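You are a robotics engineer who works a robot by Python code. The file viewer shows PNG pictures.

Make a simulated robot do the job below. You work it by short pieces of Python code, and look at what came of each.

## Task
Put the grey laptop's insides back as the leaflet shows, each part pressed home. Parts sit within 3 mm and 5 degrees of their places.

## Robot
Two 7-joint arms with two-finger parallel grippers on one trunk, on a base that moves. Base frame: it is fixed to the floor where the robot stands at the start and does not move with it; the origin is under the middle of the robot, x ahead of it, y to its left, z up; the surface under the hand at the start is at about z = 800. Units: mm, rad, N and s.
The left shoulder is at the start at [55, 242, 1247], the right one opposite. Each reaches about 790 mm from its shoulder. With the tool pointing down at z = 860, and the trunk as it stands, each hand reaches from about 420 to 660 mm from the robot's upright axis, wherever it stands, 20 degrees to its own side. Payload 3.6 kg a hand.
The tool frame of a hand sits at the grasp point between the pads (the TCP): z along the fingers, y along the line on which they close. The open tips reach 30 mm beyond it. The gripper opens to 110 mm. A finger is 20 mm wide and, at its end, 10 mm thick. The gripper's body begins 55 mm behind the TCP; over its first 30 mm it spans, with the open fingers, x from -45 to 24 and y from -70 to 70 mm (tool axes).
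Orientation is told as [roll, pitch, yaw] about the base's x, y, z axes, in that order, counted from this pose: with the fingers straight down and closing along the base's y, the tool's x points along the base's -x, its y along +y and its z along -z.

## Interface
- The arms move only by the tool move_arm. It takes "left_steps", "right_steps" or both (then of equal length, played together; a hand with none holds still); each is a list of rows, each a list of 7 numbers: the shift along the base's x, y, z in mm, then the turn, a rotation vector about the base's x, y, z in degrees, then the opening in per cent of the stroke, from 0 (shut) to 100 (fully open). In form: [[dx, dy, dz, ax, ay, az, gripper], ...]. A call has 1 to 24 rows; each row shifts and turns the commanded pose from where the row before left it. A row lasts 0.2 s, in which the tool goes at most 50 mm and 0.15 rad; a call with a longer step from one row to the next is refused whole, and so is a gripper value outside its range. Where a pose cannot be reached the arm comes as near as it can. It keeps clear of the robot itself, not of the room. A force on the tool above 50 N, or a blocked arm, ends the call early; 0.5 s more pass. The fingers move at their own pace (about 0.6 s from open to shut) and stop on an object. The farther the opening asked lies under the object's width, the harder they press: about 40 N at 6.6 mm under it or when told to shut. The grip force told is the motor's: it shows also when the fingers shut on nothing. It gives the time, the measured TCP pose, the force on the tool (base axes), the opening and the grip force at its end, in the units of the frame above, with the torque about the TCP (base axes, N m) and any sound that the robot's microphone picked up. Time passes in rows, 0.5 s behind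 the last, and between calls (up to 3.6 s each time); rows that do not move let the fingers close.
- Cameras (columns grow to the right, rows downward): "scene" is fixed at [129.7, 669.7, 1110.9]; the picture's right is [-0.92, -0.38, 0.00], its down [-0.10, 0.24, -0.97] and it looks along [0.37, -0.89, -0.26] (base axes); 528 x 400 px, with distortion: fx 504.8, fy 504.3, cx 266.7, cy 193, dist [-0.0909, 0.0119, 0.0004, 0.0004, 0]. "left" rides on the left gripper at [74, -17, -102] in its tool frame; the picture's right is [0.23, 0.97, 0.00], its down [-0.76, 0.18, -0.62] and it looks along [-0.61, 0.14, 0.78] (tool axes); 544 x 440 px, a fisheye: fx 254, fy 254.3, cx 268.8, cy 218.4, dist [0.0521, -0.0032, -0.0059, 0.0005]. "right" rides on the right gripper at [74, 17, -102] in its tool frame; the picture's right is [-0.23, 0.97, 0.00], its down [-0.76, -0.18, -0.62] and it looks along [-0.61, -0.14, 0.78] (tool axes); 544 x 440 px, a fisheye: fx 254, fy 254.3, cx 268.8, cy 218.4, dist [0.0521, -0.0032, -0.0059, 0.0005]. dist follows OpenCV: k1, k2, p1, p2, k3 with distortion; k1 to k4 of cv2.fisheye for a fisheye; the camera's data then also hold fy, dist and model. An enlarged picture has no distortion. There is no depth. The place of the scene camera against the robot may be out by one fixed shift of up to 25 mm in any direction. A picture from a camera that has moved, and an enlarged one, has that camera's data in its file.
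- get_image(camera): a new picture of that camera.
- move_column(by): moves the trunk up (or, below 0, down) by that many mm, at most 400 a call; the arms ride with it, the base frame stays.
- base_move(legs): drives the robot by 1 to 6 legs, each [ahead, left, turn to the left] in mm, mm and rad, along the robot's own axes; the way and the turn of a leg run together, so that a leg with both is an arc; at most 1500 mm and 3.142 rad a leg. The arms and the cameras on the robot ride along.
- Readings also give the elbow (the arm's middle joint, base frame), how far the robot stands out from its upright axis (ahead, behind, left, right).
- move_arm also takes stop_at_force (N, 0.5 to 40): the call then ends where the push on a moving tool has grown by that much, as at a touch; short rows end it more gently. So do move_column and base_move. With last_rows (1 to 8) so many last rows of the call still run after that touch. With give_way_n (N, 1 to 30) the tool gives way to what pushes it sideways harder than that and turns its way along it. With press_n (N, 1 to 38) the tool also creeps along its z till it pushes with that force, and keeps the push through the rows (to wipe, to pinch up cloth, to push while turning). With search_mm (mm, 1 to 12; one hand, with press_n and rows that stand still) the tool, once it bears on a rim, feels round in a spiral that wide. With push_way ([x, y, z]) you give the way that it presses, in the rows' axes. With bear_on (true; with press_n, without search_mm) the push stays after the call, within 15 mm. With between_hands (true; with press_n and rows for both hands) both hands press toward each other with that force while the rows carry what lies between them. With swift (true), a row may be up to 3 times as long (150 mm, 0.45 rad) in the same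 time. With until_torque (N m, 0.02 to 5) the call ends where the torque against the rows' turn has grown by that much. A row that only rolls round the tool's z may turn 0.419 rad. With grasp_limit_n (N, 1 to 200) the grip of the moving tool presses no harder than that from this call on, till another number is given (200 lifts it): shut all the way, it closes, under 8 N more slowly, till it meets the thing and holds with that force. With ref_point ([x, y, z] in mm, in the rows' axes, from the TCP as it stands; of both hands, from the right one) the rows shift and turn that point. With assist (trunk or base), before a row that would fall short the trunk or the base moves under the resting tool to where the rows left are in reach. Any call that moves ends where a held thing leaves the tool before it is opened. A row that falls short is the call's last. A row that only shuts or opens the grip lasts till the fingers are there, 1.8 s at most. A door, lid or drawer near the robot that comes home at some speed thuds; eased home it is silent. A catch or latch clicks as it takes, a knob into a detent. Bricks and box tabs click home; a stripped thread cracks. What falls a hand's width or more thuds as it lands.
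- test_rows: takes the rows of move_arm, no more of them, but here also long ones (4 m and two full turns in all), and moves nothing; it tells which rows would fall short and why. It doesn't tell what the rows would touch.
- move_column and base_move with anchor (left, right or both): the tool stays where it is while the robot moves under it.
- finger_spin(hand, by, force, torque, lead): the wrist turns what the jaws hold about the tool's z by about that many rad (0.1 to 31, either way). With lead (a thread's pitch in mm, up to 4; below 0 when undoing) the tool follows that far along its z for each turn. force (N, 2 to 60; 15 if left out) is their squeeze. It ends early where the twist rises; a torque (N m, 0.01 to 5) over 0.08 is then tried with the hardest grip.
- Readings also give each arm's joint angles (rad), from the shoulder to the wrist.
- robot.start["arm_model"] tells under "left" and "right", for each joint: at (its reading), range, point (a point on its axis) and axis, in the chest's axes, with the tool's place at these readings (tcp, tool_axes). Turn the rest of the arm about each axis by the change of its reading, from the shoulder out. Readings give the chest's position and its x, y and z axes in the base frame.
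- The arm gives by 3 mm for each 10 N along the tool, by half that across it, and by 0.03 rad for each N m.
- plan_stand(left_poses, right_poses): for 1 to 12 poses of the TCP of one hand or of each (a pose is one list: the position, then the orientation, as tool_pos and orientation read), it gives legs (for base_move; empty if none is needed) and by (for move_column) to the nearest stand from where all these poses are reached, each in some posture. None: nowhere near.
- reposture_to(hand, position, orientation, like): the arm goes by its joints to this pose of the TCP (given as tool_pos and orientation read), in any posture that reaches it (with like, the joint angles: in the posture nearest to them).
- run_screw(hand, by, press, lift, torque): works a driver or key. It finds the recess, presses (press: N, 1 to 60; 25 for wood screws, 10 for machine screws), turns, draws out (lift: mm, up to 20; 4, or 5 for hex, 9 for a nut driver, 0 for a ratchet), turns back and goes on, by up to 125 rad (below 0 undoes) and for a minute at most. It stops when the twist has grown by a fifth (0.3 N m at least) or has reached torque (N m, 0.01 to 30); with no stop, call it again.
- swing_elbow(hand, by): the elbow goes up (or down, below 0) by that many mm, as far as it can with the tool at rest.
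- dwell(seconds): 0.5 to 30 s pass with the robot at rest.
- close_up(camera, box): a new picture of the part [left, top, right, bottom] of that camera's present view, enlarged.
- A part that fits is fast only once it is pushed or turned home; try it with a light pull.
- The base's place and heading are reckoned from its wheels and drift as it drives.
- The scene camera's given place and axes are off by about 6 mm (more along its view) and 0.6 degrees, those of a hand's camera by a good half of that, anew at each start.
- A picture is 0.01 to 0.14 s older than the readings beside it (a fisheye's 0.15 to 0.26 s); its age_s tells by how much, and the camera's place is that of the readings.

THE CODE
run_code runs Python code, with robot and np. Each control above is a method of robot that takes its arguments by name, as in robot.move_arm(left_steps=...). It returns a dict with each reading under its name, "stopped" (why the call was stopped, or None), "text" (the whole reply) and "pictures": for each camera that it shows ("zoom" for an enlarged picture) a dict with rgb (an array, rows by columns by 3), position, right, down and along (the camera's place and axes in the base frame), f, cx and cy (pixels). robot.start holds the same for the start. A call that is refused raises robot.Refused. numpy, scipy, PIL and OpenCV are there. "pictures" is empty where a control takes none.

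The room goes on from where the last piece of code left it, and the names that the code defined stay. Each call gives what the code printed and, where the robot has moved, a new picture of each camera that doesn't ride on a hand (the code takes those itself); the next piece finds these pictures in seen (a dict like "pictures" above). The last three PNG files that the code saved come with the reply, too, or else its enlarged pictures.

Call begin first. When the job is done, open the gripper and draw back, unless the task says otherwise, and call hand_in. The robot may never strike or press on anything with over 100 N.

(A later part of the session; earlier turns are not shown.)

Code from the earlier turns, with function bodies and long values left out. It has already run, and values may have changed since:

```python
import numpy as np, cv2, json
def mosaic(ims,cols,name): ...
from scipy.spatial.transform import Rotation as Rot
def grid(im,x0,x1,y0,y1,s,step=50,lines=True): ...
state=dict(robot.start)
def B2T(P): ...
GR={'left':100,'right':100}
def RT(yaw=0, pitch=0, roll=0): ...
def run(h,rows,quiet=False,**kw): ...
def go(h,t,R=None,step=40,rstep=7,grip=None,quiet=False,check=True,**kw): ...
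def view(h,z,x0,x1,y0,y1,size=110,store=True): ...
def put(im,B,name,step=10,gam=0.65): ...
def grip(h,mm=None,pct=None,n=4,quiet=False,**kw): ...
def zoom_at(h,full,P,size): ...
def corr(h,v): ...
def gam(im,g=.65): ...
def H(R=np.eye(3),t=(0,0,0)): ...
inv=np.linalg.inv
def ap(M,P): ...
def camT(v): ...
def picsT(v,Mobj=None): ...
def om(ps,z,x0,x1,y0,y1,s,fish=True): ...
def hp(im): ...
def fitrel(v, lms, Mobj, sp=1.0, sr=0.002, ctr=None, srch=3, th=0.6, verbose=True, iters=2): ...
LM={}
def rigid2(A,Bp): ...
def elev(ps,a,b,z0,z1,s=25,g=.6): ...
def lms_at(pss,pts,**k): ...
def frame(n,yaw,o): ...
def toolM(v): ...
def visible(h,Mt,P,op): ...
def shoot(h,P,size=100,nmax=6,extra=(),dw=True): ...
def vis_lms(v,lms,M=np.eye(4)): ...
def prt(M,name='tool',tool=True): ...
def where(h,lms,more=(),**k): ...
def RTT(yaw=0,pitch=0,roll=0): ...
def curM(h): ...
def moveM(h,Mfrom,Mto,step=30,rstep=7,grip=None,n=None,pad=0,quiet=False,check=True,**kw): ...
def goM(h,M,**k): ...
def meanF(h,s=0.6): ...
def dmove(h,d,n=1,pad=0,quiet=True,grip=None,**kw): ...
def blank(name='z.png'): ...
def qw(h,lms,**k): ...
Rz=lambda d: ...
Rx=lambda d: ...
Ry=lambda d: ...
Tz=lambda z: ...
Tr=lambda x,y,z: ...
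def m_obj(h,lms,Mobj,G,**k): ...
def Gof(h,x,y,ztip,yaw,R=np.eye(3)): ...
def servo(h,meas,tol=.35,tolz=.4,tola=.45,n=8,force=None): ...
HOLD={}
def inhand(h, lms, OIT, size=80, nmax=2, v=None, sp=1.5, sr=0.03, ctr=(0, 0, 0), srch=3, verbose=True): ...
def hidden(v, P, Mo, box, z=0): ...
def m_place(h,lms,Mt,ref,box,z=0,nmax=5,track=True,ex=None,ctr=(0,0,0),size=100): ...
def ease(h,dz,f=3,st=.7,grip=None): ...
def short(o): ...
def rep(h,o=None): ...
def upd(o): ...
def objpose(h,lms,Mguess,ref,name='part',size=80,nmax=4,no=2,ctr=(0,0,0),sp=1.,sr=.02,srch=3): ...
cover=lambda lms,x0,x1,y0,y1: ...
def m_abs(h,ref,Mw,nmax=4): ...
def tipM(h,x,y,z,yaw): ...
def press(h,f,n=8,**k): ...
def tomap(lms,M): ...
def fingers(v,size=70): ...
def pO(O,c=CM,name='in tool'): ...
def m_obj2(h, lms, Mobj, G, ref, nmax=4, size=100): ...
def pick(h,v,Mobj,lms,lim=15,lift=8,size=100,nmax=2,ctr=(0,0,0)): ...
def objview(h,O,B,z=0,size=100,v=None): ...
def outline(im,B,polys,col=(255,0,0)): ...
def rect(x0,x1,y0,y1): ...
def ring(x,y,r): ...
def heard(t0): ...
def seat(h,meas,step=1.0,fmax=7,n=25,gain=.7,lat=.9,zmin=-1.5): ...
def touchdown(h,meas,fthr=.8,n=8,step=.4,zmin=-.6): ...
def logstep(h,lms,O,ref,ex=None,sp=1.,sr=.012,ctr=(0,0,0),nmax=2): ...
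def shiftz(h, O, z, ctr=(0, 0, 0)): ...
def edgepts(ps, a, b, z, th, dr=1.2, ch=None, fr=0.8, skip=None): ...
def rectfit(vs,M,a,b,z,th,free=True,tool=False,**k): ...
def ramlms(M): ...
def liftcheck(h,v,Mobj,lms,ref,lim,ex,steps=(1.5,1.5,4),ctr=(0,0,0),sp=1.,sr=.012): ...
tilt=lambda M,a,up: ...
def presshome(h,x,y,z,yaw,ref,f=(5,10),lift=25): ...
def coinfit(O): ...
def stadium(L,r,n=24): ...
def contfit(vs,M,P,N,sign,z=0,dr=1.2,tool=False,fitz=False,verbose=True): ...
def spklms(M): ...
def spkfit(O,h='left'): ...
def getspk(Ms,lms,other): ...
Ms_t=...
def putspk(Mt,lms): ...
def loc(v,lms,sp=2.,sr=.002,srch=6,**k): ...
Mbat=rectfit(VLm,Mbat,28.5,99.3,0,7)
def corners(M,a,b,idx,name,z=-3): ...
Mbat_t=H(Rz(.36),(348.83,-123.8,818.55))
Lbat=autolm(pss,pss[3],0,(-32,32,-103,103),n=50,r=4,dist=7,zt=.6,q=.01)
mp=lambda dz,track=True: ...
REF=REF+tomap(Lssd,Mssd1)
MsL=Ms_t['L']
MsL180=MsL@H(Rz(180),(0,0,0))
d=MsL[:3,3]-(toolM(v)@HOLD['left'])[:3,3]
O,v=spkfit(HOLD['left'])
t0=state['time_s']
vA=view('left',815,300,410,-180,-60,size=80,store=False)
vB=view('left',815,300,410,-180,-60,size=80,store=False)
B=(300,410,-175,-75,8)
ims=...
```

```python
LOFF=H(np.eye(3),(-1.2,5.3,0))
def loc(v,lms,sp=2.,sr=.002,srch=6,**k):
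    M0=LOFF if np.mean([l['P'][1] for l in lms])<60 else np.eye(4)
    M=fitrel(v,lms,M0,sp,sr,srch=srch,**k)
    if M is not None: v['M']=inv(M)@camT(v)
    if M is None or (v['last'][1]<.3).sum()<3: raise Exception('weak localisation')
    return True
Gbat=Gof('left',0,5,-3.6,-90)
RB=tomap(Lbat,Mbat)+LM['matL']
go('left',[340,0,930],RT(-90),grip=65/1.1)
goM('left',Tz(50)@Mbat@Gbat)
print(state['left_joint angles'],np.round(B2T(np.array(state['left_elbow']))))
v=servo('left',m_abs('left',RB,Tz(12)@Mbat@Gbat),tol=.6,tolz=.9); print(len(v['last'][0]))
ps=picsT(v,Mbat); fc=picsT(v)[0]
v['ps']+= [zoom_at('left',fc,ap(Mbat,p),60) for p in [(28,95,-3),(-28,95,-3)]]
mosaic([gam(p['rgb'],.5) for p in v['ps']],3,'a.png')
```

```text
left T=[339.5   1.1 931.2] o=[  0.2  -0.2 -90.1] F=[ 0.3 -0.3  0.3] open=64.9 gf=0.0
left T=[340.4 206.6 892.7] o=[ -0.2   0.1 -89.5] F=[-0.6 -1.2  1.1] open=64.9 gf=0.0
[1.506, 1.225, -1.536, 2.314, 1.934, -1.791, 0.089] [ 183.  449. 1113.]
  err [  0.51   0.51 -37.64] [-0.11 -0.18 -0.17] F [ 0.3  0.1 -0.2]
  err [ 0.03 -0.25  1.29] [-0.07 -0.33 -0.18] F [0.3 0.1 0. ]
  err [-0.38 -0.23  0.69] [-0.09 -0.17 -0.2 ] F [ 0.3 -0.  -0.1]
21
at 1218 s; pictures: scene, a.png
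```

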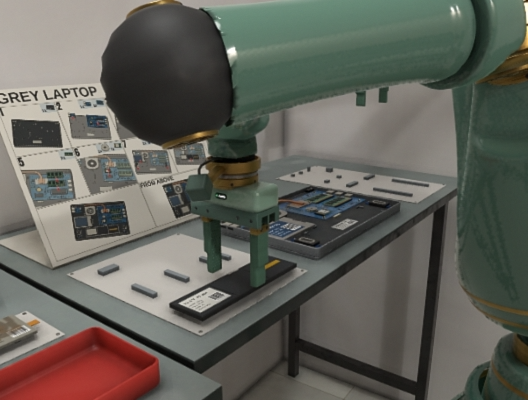

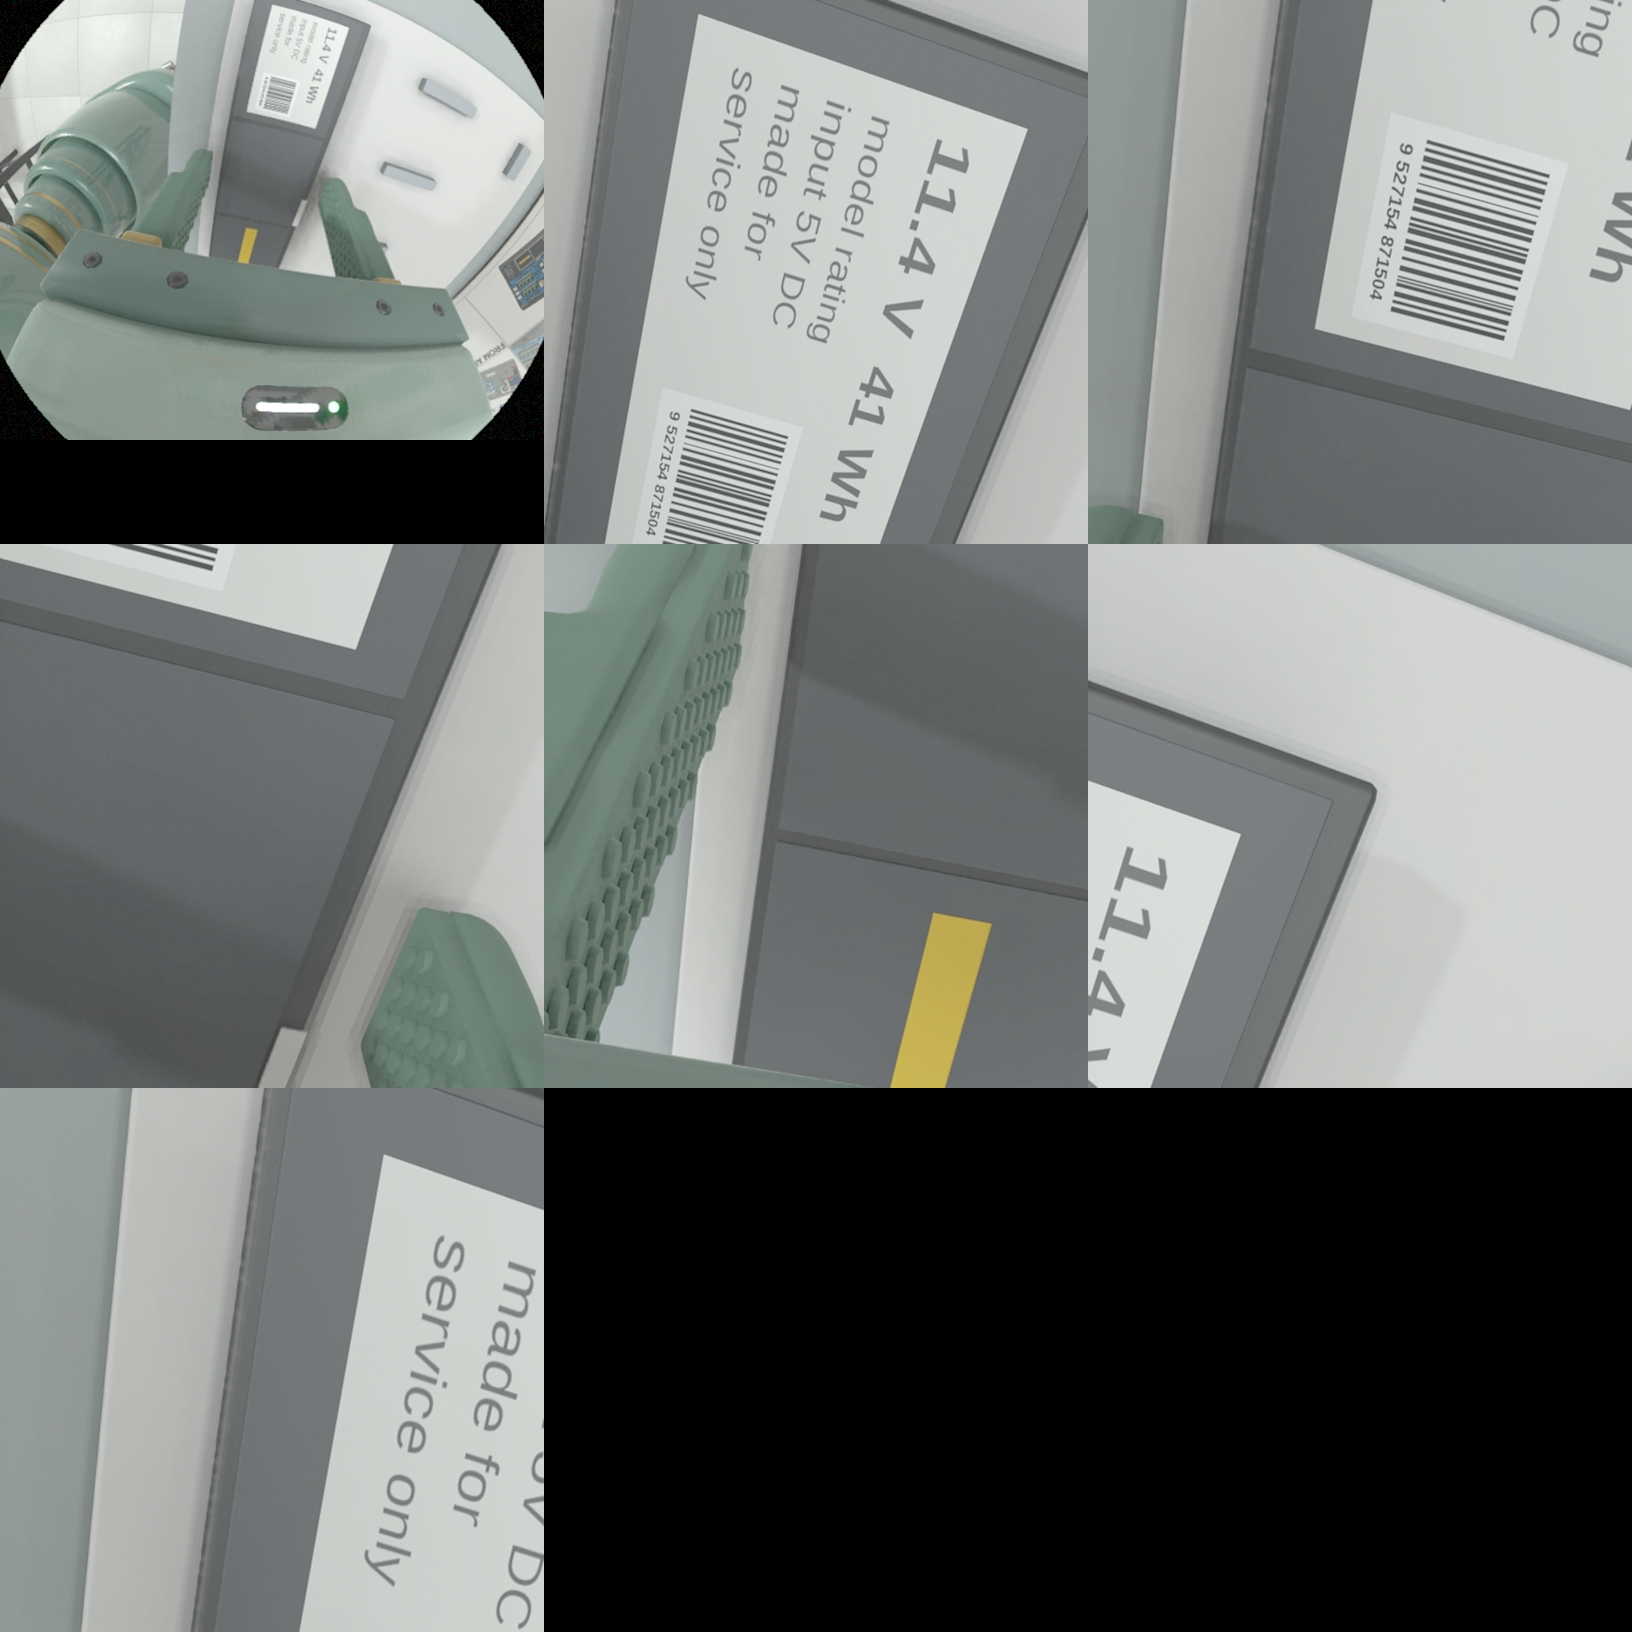

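```python
v=servo('left',m_abs('left',RB,Mbat@Gbat),tol=.5,tolz=.4,force=3)
O=inv(toolM(v))@Mbat; pO(O,(0,0,0),'before')
exB=[(0,65,0,120),(0,45,0,100),(5,-30,0,110)]
def batfit(O):
    f=meanF('left'); Mo=curM('left')@O
    v=shoot('left',[],nmax=0,extra=[list(ap(Mo,e[:3]))+[e[3]] for e in exB],dw=False)
    O1,_=inhand('left',Lbat,O,v=v,sp=1.,sr=.012,verbose=False)
    print(state['time_s'],'open',state['left_opening'],'gf',state['left_grasp_force'],'F',np.round(f,2),end='')
    if O1 is None: raise Exception('lost')
    pO(O1,(0,0,0)); return O1,v
grip('left',pct=0,n=9,grasp_limit_n=30)
O,v=batfit(O)
for s in (1.5,1.5,3):
    dmove('left',[0,0,s],n=int(np.ceil(s/1.5))); O,v=batfit(O)
    assert state['left_grasp_force']>10
upd(robot.dwell(seconds=4)); O,v=batfit(O); HOLD['left']=O
mosaic([gam(p['rgb'],.5) for p in v['ps'][:1]]+fingers(v),3,'a.png')
```

```text
err [ -0.34  -0.19 -11.28] [-0.09 -0.18 -0.19] F [-0.3  0.   0.2]
  err [ 0.78  0.95 -1.04] [-0.    0.14 -0.16] F [ 0.  -0.2  0.2]
  err [ 0.14 -0.45  0.39] [ 0.    0.13 -0.13] F [-0.2  0.2 -0.2]
  before [-5.45  0.07 25.16] [-180.     -0.13   90.13]
left T=[340.6 207.8 842. ] o=[  0.1   0.1 -89.8] F=[-0.2 -0.4  0.4] open=57.7 gf=26.9
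1225.2 open 57.7 gf 26.8 F [-0.28  0.2  -0.2 ]  in tool [-5.41 -0.33 25.13] [179.94  -0.1   89.78]
1226.2 open 57.7 gf 27.1 F [0.11 0.06 0.05]  in tool [-5.41 -0.37 25.18] [179.93  -0.12  89.82]
1227.5 open 57.7 gf 26.9 F [-0.15 -0.14 -1.98]  in tool [-5.41 -0.38 25.12] [-179.99   -0.27   89.82]
1228.8 open 57.7 gf 27.3 F [ 0.14  0.23 -1.73]  in tool [-5.41 -0.37 25.12] [179.96  -0.25  89.82]
1233.4 open 57.7 gf 27.2 F [-0.01 -0.18 -2.16]  in tool [-5.41 -0.37 25.13] [179.92  -0.22  89.81]
at 1233 s; pictures: scene, a.png
```

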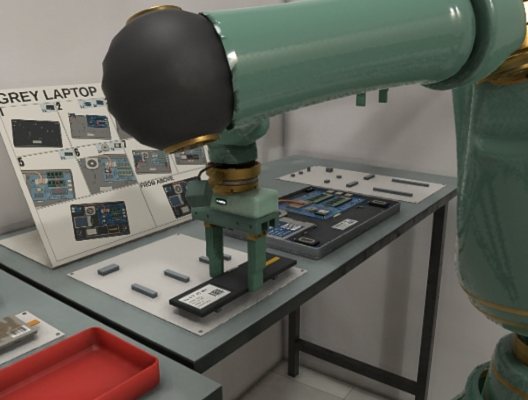

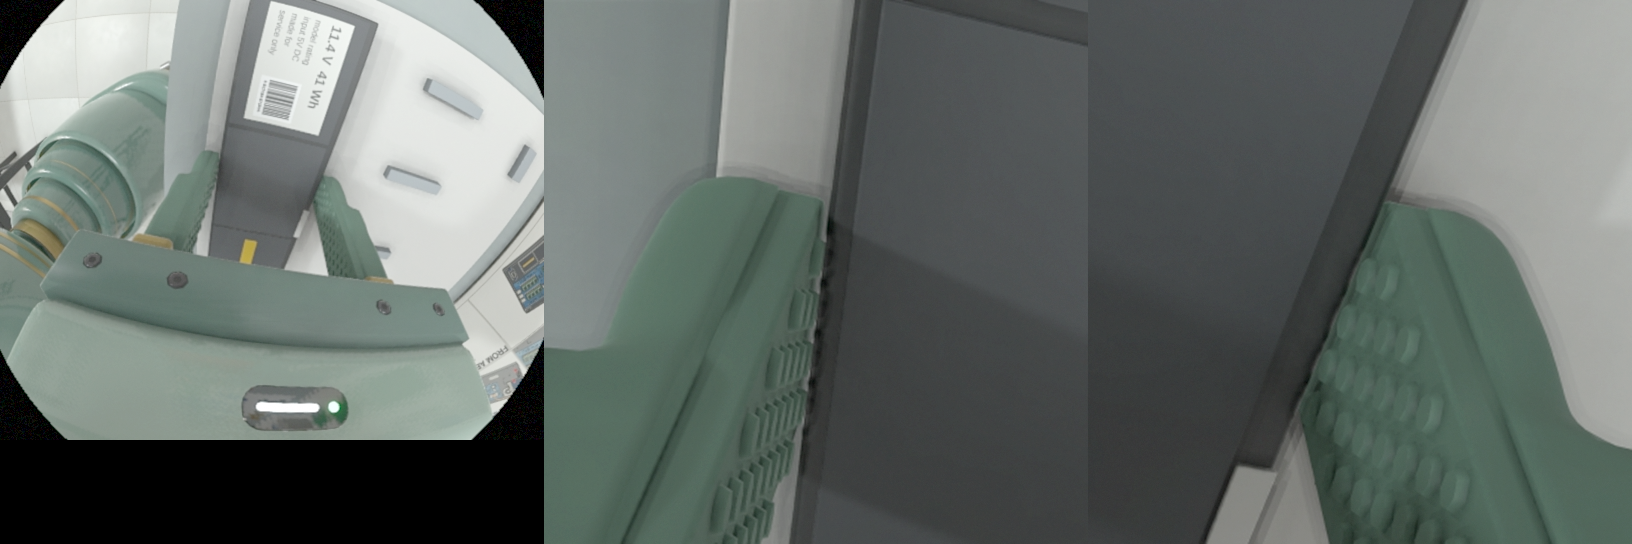

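```python
O=HOLD['left']
T3=lambda x,y,z:H(np.eye(3),(x,y,z))
Ryy=lambda d:H(Rot.from_euler('y',d,degrees=True).as_matrix(),(0,0,0))
Mtilt=Mbat_t@T3(28.8,0,-7)@Ryy(5.5)@T3(-28.8,0,7)
dmove('left',[0,0,40],n=6)
goM('left',LOFF@Tz(40)@Mbat_t@inv(O),step=16,rstep=3)
O,v=batfit(O); HOLD['left']=O
goM('left',LOFF@Tz(24)@Mtilt@inv(O),step=5,rstep=1.5)
BB=(-29,29,-100,100)
mpb=lambda dz,track=True:m_place('left',Lbat,Tz(dz)@Mtilt,REF,BB,ex=exB,track=track,nmax=5)
v=servo('left',mpb(14),tol=.5,tolz=.9,tola=.35); print(len(v['last'][0]),np.round(np.median(v['last'][1]),2))
pO(HOLD['left'],(0,0,0)); prt(v['obj'],'part',False)
mosaic([gam(p['rgb'],.5) for p in v['ps']],3,'a.png')
```

```text
left T=[ 346.5 -111.7  882.7] o=[  0.2  -0.1 -89.9] F=[-0.2 -1.4 -2.4] open=57.7 gf=27.2
1240.1 open 57.7 gf 27.0 F [ 0.01 -0.26 -1.92]  in tool [-5.42 -0.3  25.09] [179.94  -0.03  89.77]
left T=[ 350.8 -112.9  870.5] o=[ -5.3  -0.1 -89.8] F=[ 0.6  0.6 -2. ] open=57.7 gf=27.5
  err [ -1.4    0.15 -10.9 ] [ 0.02  0.34 -0.24] F [-0.3 -0.1 -2.3]
  err [ 0.58  0.36 -0.1 ] [-0.42  0.11 -0.22] F [ 0.1 -0.  -2.2]
  err [-0.16  0.1  -0.11] [ 0.27  0.04 -0.24] F [ 0.2 -0.2 -2. ]
58 0.1
  in tool [-5.42 -0.32 25.28] [-179.95    0.27   89.78]
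  part [ 349.83 -124.03  835.41] [-0.27  5.46  0.57]
at 1244 s; pictures: scene, a.png
```

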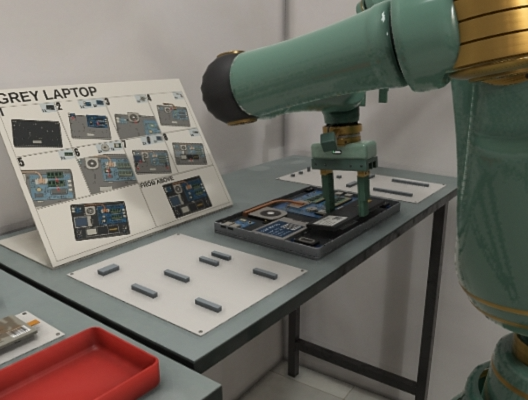

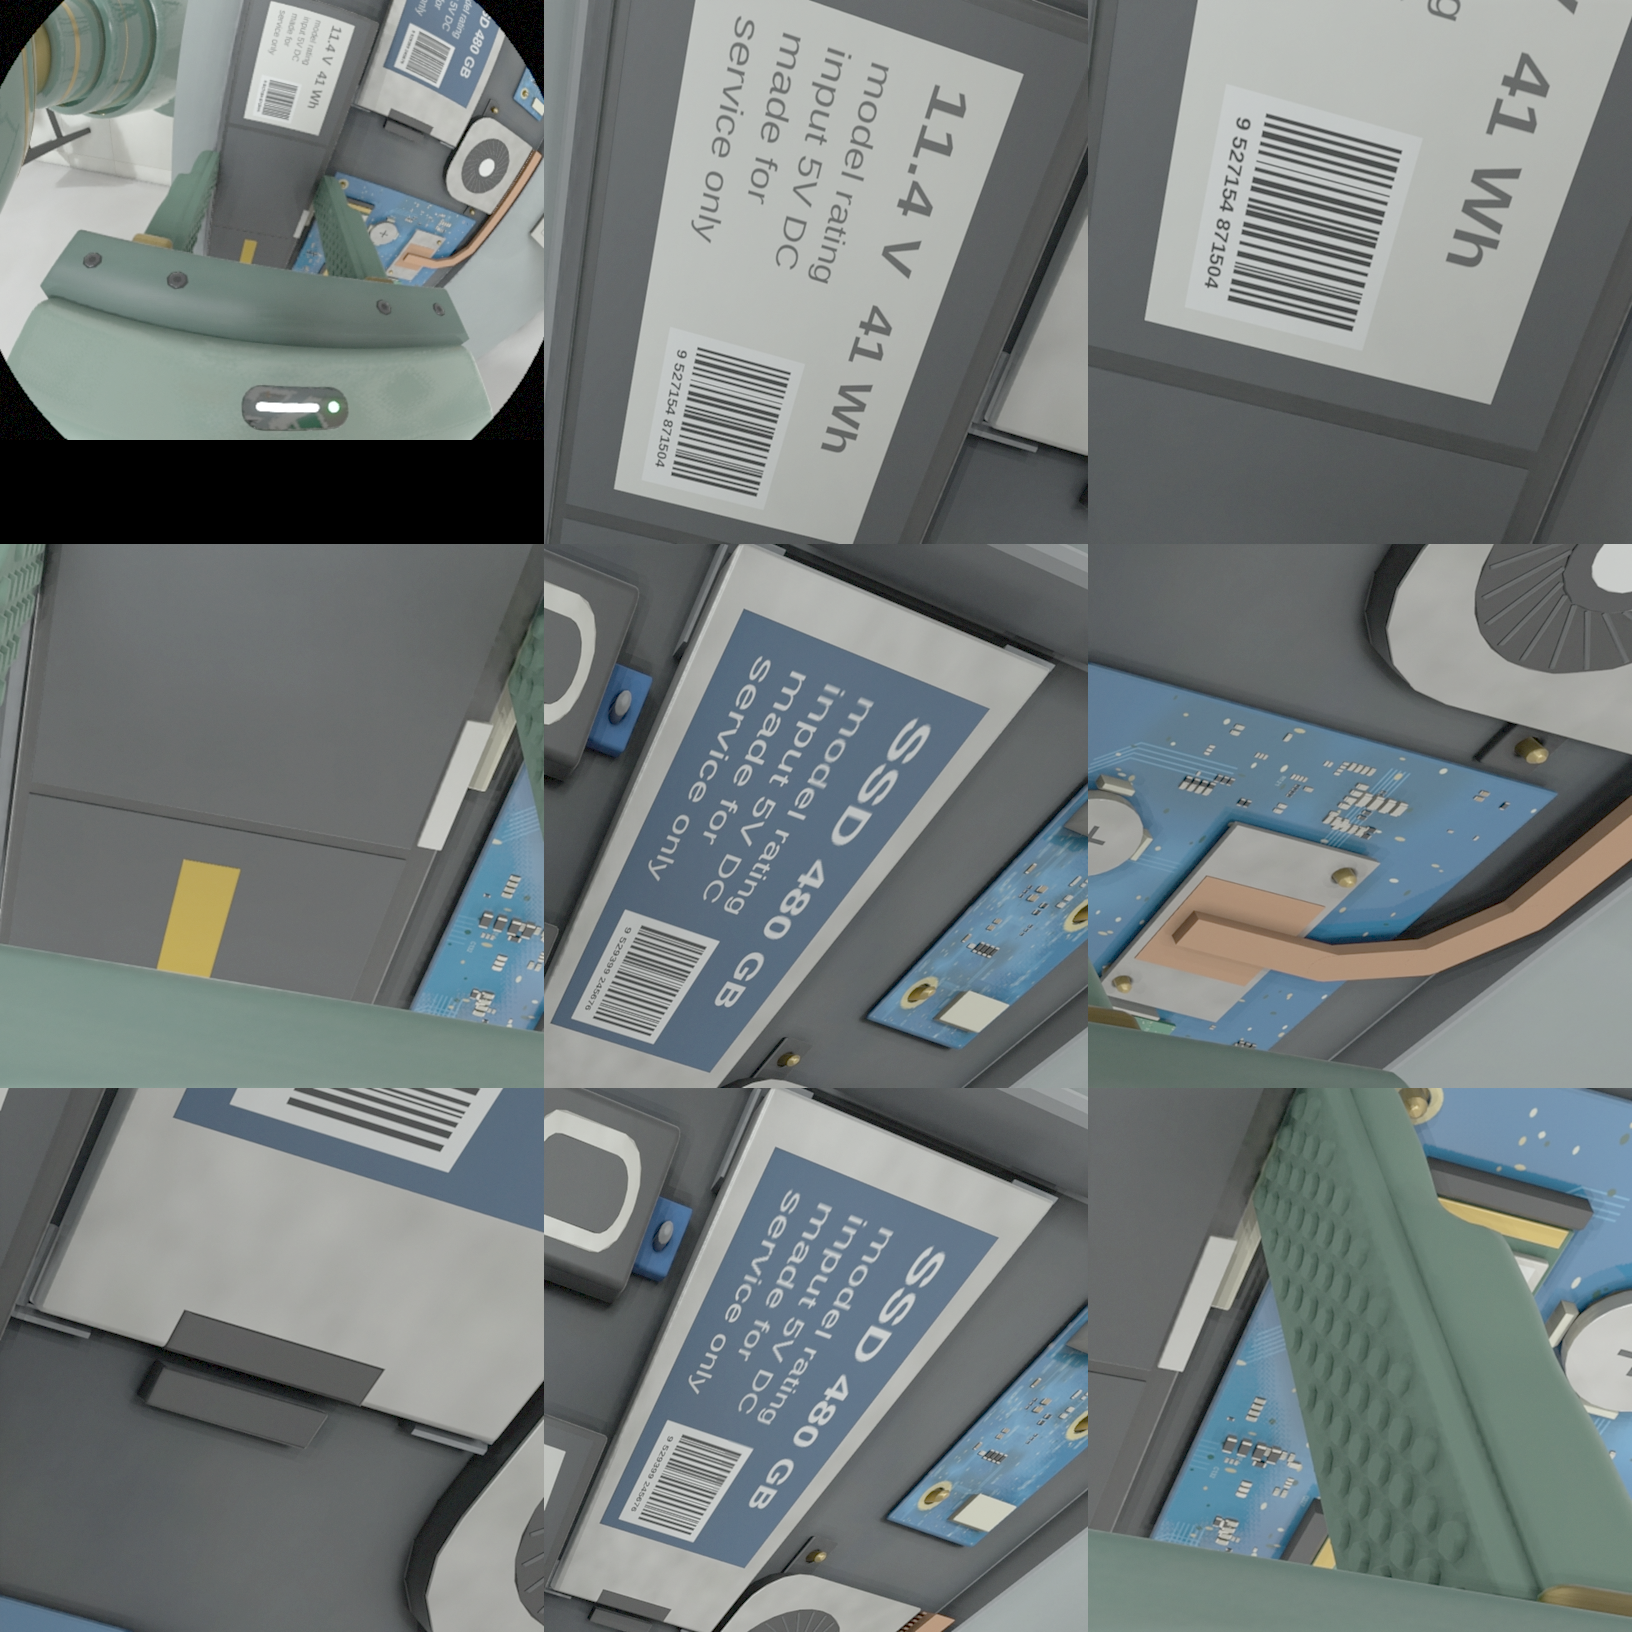

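```python
def bc(M):
    q=ap(inv(Mbat_t)@M,[(29,99.5,-7),(29,-99.5,-7),(-29,99.5,-7),(-29,-99.5,-7)])-np.array([(29,99.5,-7),(29,-99.5,-7),(-29,99.5,-7),(-29,-99.5,-7)])
    print('  corners FL,FR,NL,NR',np.round(q,1).tolist())
t0=state['time_s']
v=seat('left',mpb(6.5),step=2.5,fmax=-.5,zmin=0.9,n=8,lat=.9); bc(v['obj'])
v=servo('left',mpb(6),tol=.4,tolz=.8,tola=.25,n=6,force=3); bc(v['obj'])
v=seat('left',mpb(1.5),step=.9,fmax=-.3,zmin=0.1,n=14,lat=.6); bc(v['obj']); print(heard(t0))
prt(toolM(v),'tool'); print('near tip',np.round(ap(toolM(v),(0,-28.9,29.15)),1),np.round(ap(toolM(v),(0,28.9,29.15)),1))
fc=picsT(v)[0]
mosaic([gam(v['ps'][0]['rgb'],.5)]+[gam(zoom_at('left',fc,ap(Mbat_t,p),70)['rgb'],.5) for p in [(29,92,-3),(-29,92,-3)]]+fingers(v),3,'a.png')
```

```text
d [-0.09  0.17 -7.58] [ 0.26  0.04 -0.23] F [ 0.2  0.4 -1.9] gf 27.4
  d [ 0.14 -0.59 -5.33] [ 0.33  0.25 -0.21] F [-0.2  0.3 -2.1] gf 26.9
  d [-0.24  0.32 -2.35] [ 0.28  0.14 -0.21] F [-0.3  0.  -2.1] gf 26.2
  d [0.32 0.39 0.37] [ 0.28  0.08 -0.19] F [-0.2  0.3 -1.9] gf 27.1
  corners FL,FR,NL,NR [[-0.6, -0.5, 5.7], [0.1, -0.5, 6.7], [-0.3, -0.6, 11.2], [0.3, -0.6, 12.1]]
  err [ 0.22  0.37 -0.19] [ 0.27  0.1  -0.2 ] F [-0.2 -0.1 -2.1]
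  err [-0.46  0.61 -0.06] [-0.12 -0.15 -0.18] F [ 0.  -0.1 -1.7]
  err [ 0.26 -0.72 -0.29] [-0.11 -0.18 -0.19] F [-0.3  0.4 -2.5]
  err [ 0.11 -0.05 -0.15] [-0.12  0.25  0.16] F [-0.6  0.1 -2.3]
  err [ 0.09 -0.15 -0.08] [-0.08  0.29  0.15] F [ 0.2  0.2 -2.2]
  err [ 0.09 -0.11 -0.1 ] [-0.12  0.27  0.16] F [-0.1  0.3 -1.7]
  err [-0.66 -0.08 -0.13] [ 0.22 -0.19  0.12] F [ 0.1 -0.2 -2. ]
  corners FL,FR,NL,NR [[0.7, -0.1, 5.7], [0.3, -0.1, 6.4], [1.0, 0.0, 11.4], [0.6, 0.0, 12.2]]
  d [-0.68 -0.12 -4.58] [ 0.16 -0.17  0.13] F [-0.1  0.2 -1.7] gf 27.5
  d [ 0.24 -0.18 -4.33] [ 0.16 -0.12  0.18] F [-0. -0. -2.] gf 27.2
  d [-0.33 -0.06 -3.26] [ 0.16 -0.2   0.16] F [ 0.1 -0.  -2.1] gf 27.0
  d [ 0.47  0.05 -2.33] [ 0.11 -0.29  0.14] F [-0.   0.2 -1.9] gf 27.3
  d [-0.03  0.12 -2.31] [ 0.21 -0.25  0.17] F [-0.1  0.3 -1.5] gf 27.0
  d [ 0.03 -0.13 -1.59] [ 0.61 -0.18  0.14] F [-1.2  1.9  0.8] gf 27.1
  corners FL,FR,NL,NR [[0.1, -0.3, 2.0], [-0.4, -0.3, 4.1], [0.4, -0.1, 7.7], [-0.1, -0.1, 9.8]]
[]
  tool [ 352.49 -118.27  849.49] [ -6.05  -0.56 -90.01]
near tip [ 320.7 -118.5  823.5] [ 378.2 -118.6  817.5]
at 1260 s; pictures: scene, a.png
```

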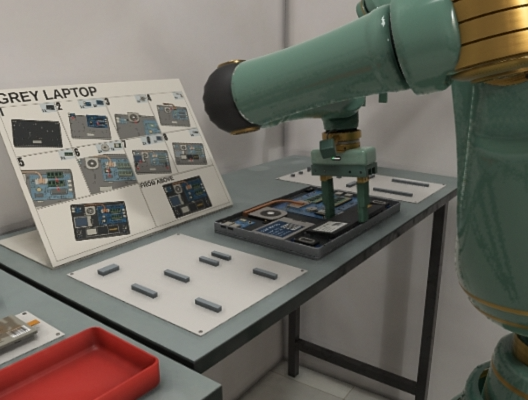

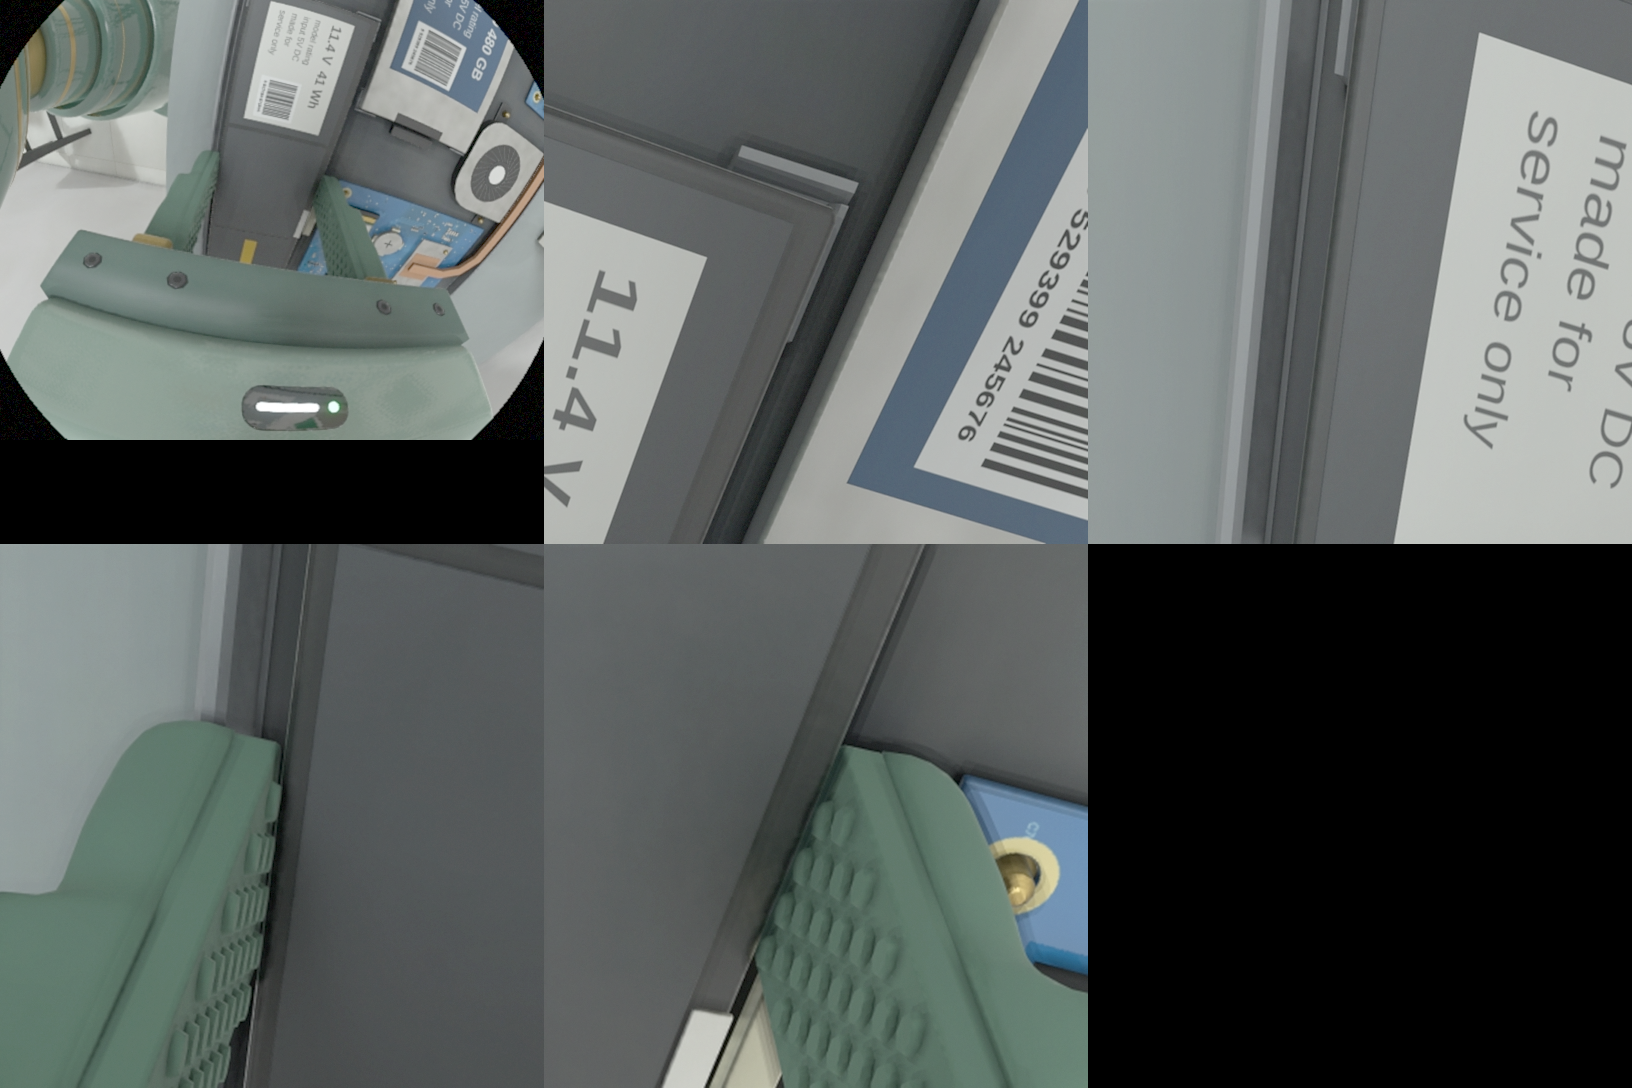

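```python
print(np.round(B2T(np.array(state['left_ft_torque'])),3))
Mtilt=T3(-.3,.35,0)@Mtilt
for k in range(10):
    Mc,Mw,v=mpb(1.5)(); f=meanF('left'); d=Mw[:3,3]-Mc[:3,3]
    print('F',np.round(f,1),'T',np.round(B2T(np.array(state['left_ft_torque'])),2),'d',np.round(d,2)); bc(v['obj'])
    tq=B2T(np.array(state['left_ft_torque']))
    if d[2]>-.3 or f[2]>3: break
    dz=-.5 if f[2]<-.8 else 0
    dmove('left',[d[0]*.6+f[0]*.1,d[1]*.6+f[1]*.1,dz])
print(heard(t0)); print('tips',np.round(ap(toolM(v),(0,-28.9,29.15)),1),np.round(ap(toolM(v),(0,28.9,29.15)),1)); blank()
```

```text
[-0.13  -0.055  0.   ]
F [-1.5  2.1  0.6] T [-0.16 -0.    0.02] d [-0.29  0.21 -1.59]
  corners FL,FR,NL,NR [[0.1, -0.3, 2.0], [-0.4, -0.3, 4.1], [0.4, -0.1, 7.7], [-0.1, -0.1, 9.9]]
F [-0.1  0.3 -1.9] T [ 0.05 -0.01  0.03] d [ 0.61  0.21 -0.12]
  corners FL,FR,NL,NR [[-0.8, -0.1, 1.0], [-1.3, -0.1, 2.0], [-0.5, 0.1, 6.8], [-1.1, 0.1, 7.8]]
[]
tips [ 319.8 -118.4  822.1] [ 377.3 -118.4  816. ]
at 1262 s; pictures: scene, z.png
```

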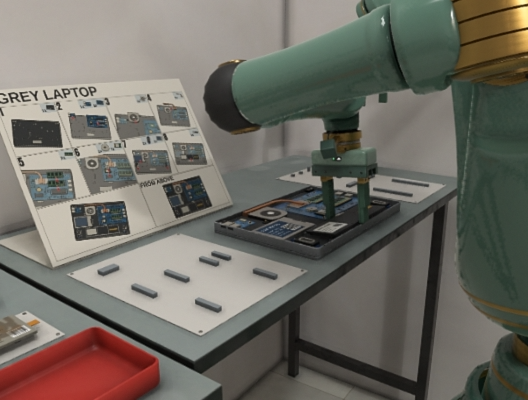

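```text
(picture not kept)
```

```python
for k in range(6):
    dmove('left',[.3,0,0])
    Mc,Mw,v=mpb(1.5)(); f=meanF('left'); d=Mw[:3,3]-Mc[:3,3]
    print('F',np.round(f,1),'T',np.round(B2T(np.array(state['left_ft_torque'])),2),'d',np.round(d,2)); bc(v['obj'])
    if d[0]<.15 or f[0]<-.8: break
print('tips',np.round(ap(toolM(v),(0,-28.9,29.15)),1),np.round(ap(toolM(v),(0,28.9,29.15)),1)); blank()
```

```text
F [ 0.1  0.5 -2. ] T [ 0.01 -0.03 -0.01] d [ 0.02  0.25 -1.35]
  corners FL,FR,NL,NR [[-0.2, -0.1, 2.3], [-0.8, -0.1, 3.2], [0.1, 0.1, 8.1], [-0.5, 0.1, 9.0]]
tips [ 320.3 -118.4  823.3] [ 377.8 -118.4  817.2]
at 1264 s; pictures: scene, z.png
```

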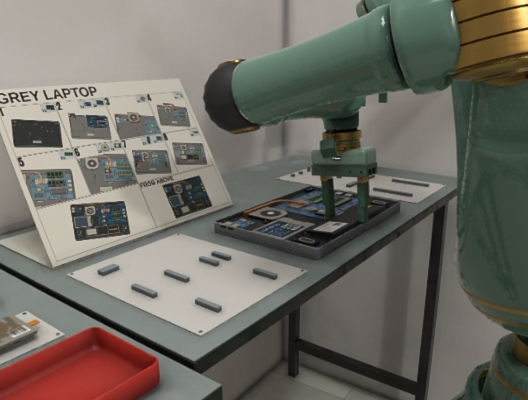

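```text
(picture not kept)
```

```python
for k in range(8):
    dmove('left',[0.05,0,-.35])
    Mc,Mw,v=mpb(1.5)(); f=meanF('left'); d=Mw[:3,3]-Mc[:3,3]
    print('F',np.round(f,1),'T',np.round(B2T(np.array(state['left_ft_torque'])),2),'d',np.round(d,2)); bc(v['obj'])
    if d[2]>-.5 or f[2]>-.5: break
print('tips',np.round(ap(toolM(v),(0,-28.9,29.15)),1),np.round(ap(toolM(v),(0,28.9,29.15)),1)); blank()
```

```text
F [-0.3  0.3 -1.9] T [ 0.09 -0.02  0.05] d [-0.41  0.26 -1.27]
  corners FL,FR,NL,NR [[0.1, -0.1, 2.2], [-0.2, -0.1, 3.1], [0.4, 0.0, 8.0], [0.0, 0.0, 8.9]]
F [-1.5  0.1 -1.2] T [0.05 0.06 0.07] d [-0.45  0.24 -0.37]
  corners FL,FR,NL,NR [[0.1, -0.1, 1.3], [-0.1, -0.1, 2.2], [0.3, -0.0, 7.1], [0.2, -0.0, 8.1]]
tips [ 320.8 -118.5  822.4] [ 378.3 -118.4  816.2]
at 1267 s; pictures: scene, z.png
```

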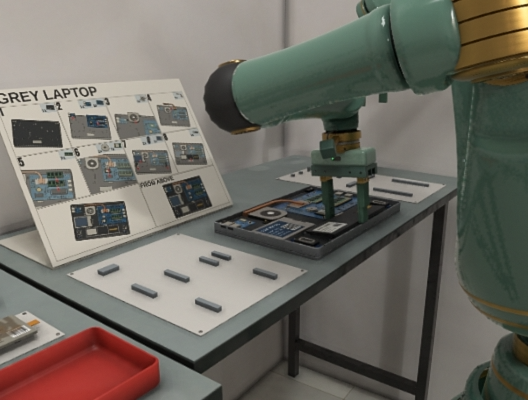

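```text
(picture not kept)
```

```python
t0=state['time_s']
grip('left',61.5,n=5); dmove('left',[1,0,14],n=4,quiet=False); print(heard(t0))
REFb=cover(REF,316,381,-228,-20)
Mb1,v=objpose('left',Lbat,Mbat_t,REFb,'battery',size=110,no=3); bc(Mb1)
fc=picsT(v)[0]
mosaic([gam(v['ps'][0]['rgb'],.5)]+[gam(zoom_at('left',fc,ap(Mbat_t,p),70)['rgb'],.5) for p in [(29,92,-3),(-29,92,-3)]],3,'a.png')
```

```text
left T=[ 351.1 -113.3  848.4] o=[ -6.1  -0.2 -90. ] F=[1.  0.4 0.3] open=61.1 gf=0.2
left T=[ 352.6 -113.1  862.9] o=[ -6.1   0.  -90. ] F=[ 0.3 -0.   0.1] open=61.1 gf=0.0
[]
  fit n=51/60 med=0.10 dx= [-0.02 -0.27 -0.07] drot(deg) [ 0.04  0.05 -0.18]
  fit n=22/22 med=0.03 dx= [-0.04  0.24  0.43] drot(deg) [-0.03 -0.38 -0.04]
  battery [ 348.79 -123.56  818.98] [-0.03 -0.38  0.32]
  corners FL,FR,NL,NR [[0.1, 0.2, 0.6], [-0.1, 0.2, 0.7], [0.1, 0.3, 0.2], [-0.1, 0.3, 0.3]]
at 1270 s; pictures: scene, a.png
```

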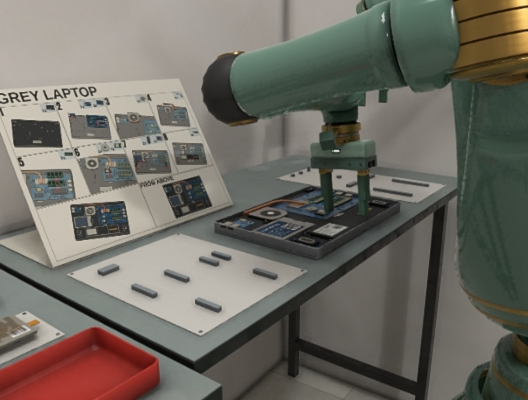

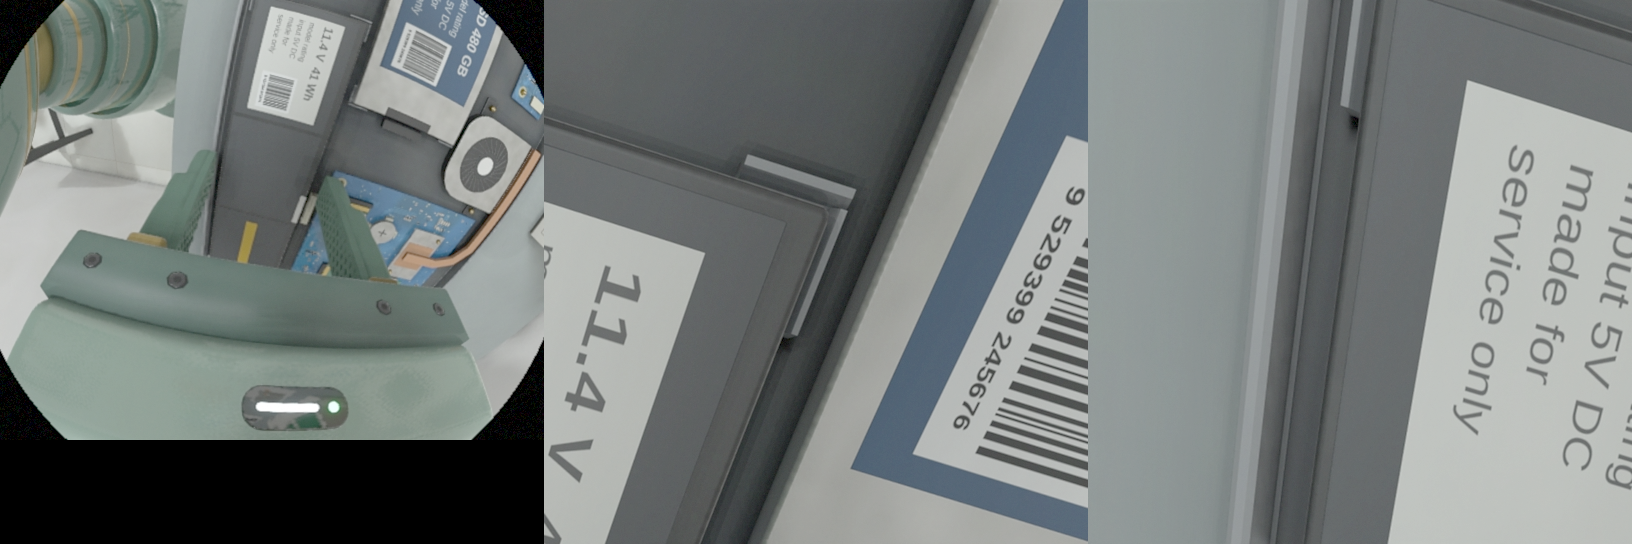

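```python
dmove('left',[0,0,10],n=2)
goM('left',LOFF@tipM('left',348.8,-123.8,842,-90),rstep=3)
REFc=REFb+tomap(Lbat,Mb1)
presshome('left',348.8,-123.8,818.8,-90,REFc,f=(5,10),lift=25)
Mb2,v=objpose('left',Lbat,Mbat_t,REFb,'battery',size=110,no=3); bc(Mb2); blank()
```

```text
left T=[ 346.2 -117.8  870.8] o=[ -0.1   0.2 -90. ] F=[-0.9  1.1 -0.4] open=61.1 gf=0.1
  err [  1.65  -1.34 -19.55] [-0.03 -0.01 -0.19] F [0.1 0.2 0.1]
  err [0.11 0.39 1.23] [ 0.05  0.01 -0.18] F [ 0.4  0.  -0.2]
  err [-0.25 -0.12  0.03] [ 0.06  0.04 -0.19] F [ 0.2  0.2 -0. ]
   ##  heard : snap
left T=[ 346.7 -119.   848. ] o=[  0.1  -0.1 -90. ] F=[-1.1  0.1  1.2] open=0.1 gf=28.1 STOP:stopped in row 6 (left hand): the force on the tool changed by as much as was asked; the commanded pose now li
left T=[ 347.  -119.1  848. ] o=[  0.1  -0.1 -90. ] F=[-1.8  1.3  5.3] open=0.1 gf=28.8
  F [-1.1  0.9  4.8]
left T=[ 347.  -119.1  848. ] o=[  0.1   0.  -90. ] F=[-2.2  2.  10. ] open=0.1 gf=28.2
  F [-1.2  1.6  9.9]
  tip z 819.01 heard ['snap']
  fit n=47/53 med=0.11 dx= [-0.69 -0.3  -0.9 ] drot(deg) [-0.04 -0.13 -0.18]
  fit n=18/18 med=0.02 dx= [-0.3   0.22  0.58] drot(deg) [ 0.19 -0.3  -0.08]
  battery [ 348.53 -123.58  819.13] [ 0.19 -0.3   0.28]
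  corners FL,FR,NL,NR [[-0.1, 0.2, 1.1], [-0.4, 0.2, 0.4], [-0.1, 0.3, 0.8], [-0.4, 0.3, 0.1]]
at 1286 s; pictures: scene, z.png
```

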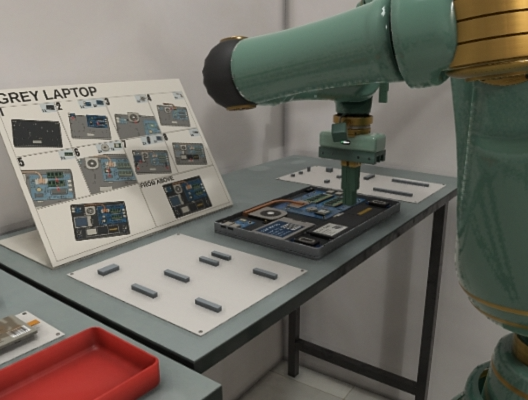

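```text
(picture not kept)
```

```python
dmove('left',[0,0,60],n=3)
FV=[]
for p,yw in (([470,-40,985],0),([470,-200,985],0)):
    go('left',p,RT(yw),grip=100)
    w=view('left',817,305,545,p[1]-110,p[1]+100,size=90,store=False); corr('left',w); loc(w,vis_lms(w,REFc)); FV.append(w)
B=(303,545,-296,50,5)
a=om(picsT(FV[0]),817,*B); b=om(picsT(FV[1]),817,*B)
c=int((50+122)*5); im=a.copy(); im[:,c:]=b[:,c:]
put(im,B,'a.png',step=20,gam=.6)
```

```text
left T=[471.9 -39.1 986.4] o=[-0.1  0.3  0.2] F=[ 0.3 -0.1 -0.5] open=110.1 gf=0.0
  cam in tool [  73.89  -16.28 -103.76] [-0.6055  0.1404  0.7834] 10
  fit n=87/97 med=0.12 dx= [-0.97 -0.33 -0.33] drot(deg) [-0.   -0.14 -0.14]
left T=[ 470.5 -201.   985.6] o=[-0.   0.1 -0. ] F=[-0.2 -0.3  0.7] open=110.1 gf=0.0
  cam in tool [  73.33  -16.59 -102.93] [-0.6065  0.1426  0.7822] 10
  fit n=135/142 med=0.09 dx= [-1.23  1.34  0.3 ] drot(deg) [-0.14 -0.14 -0.15]
at 1292 s; pictures: scene, a.png
```

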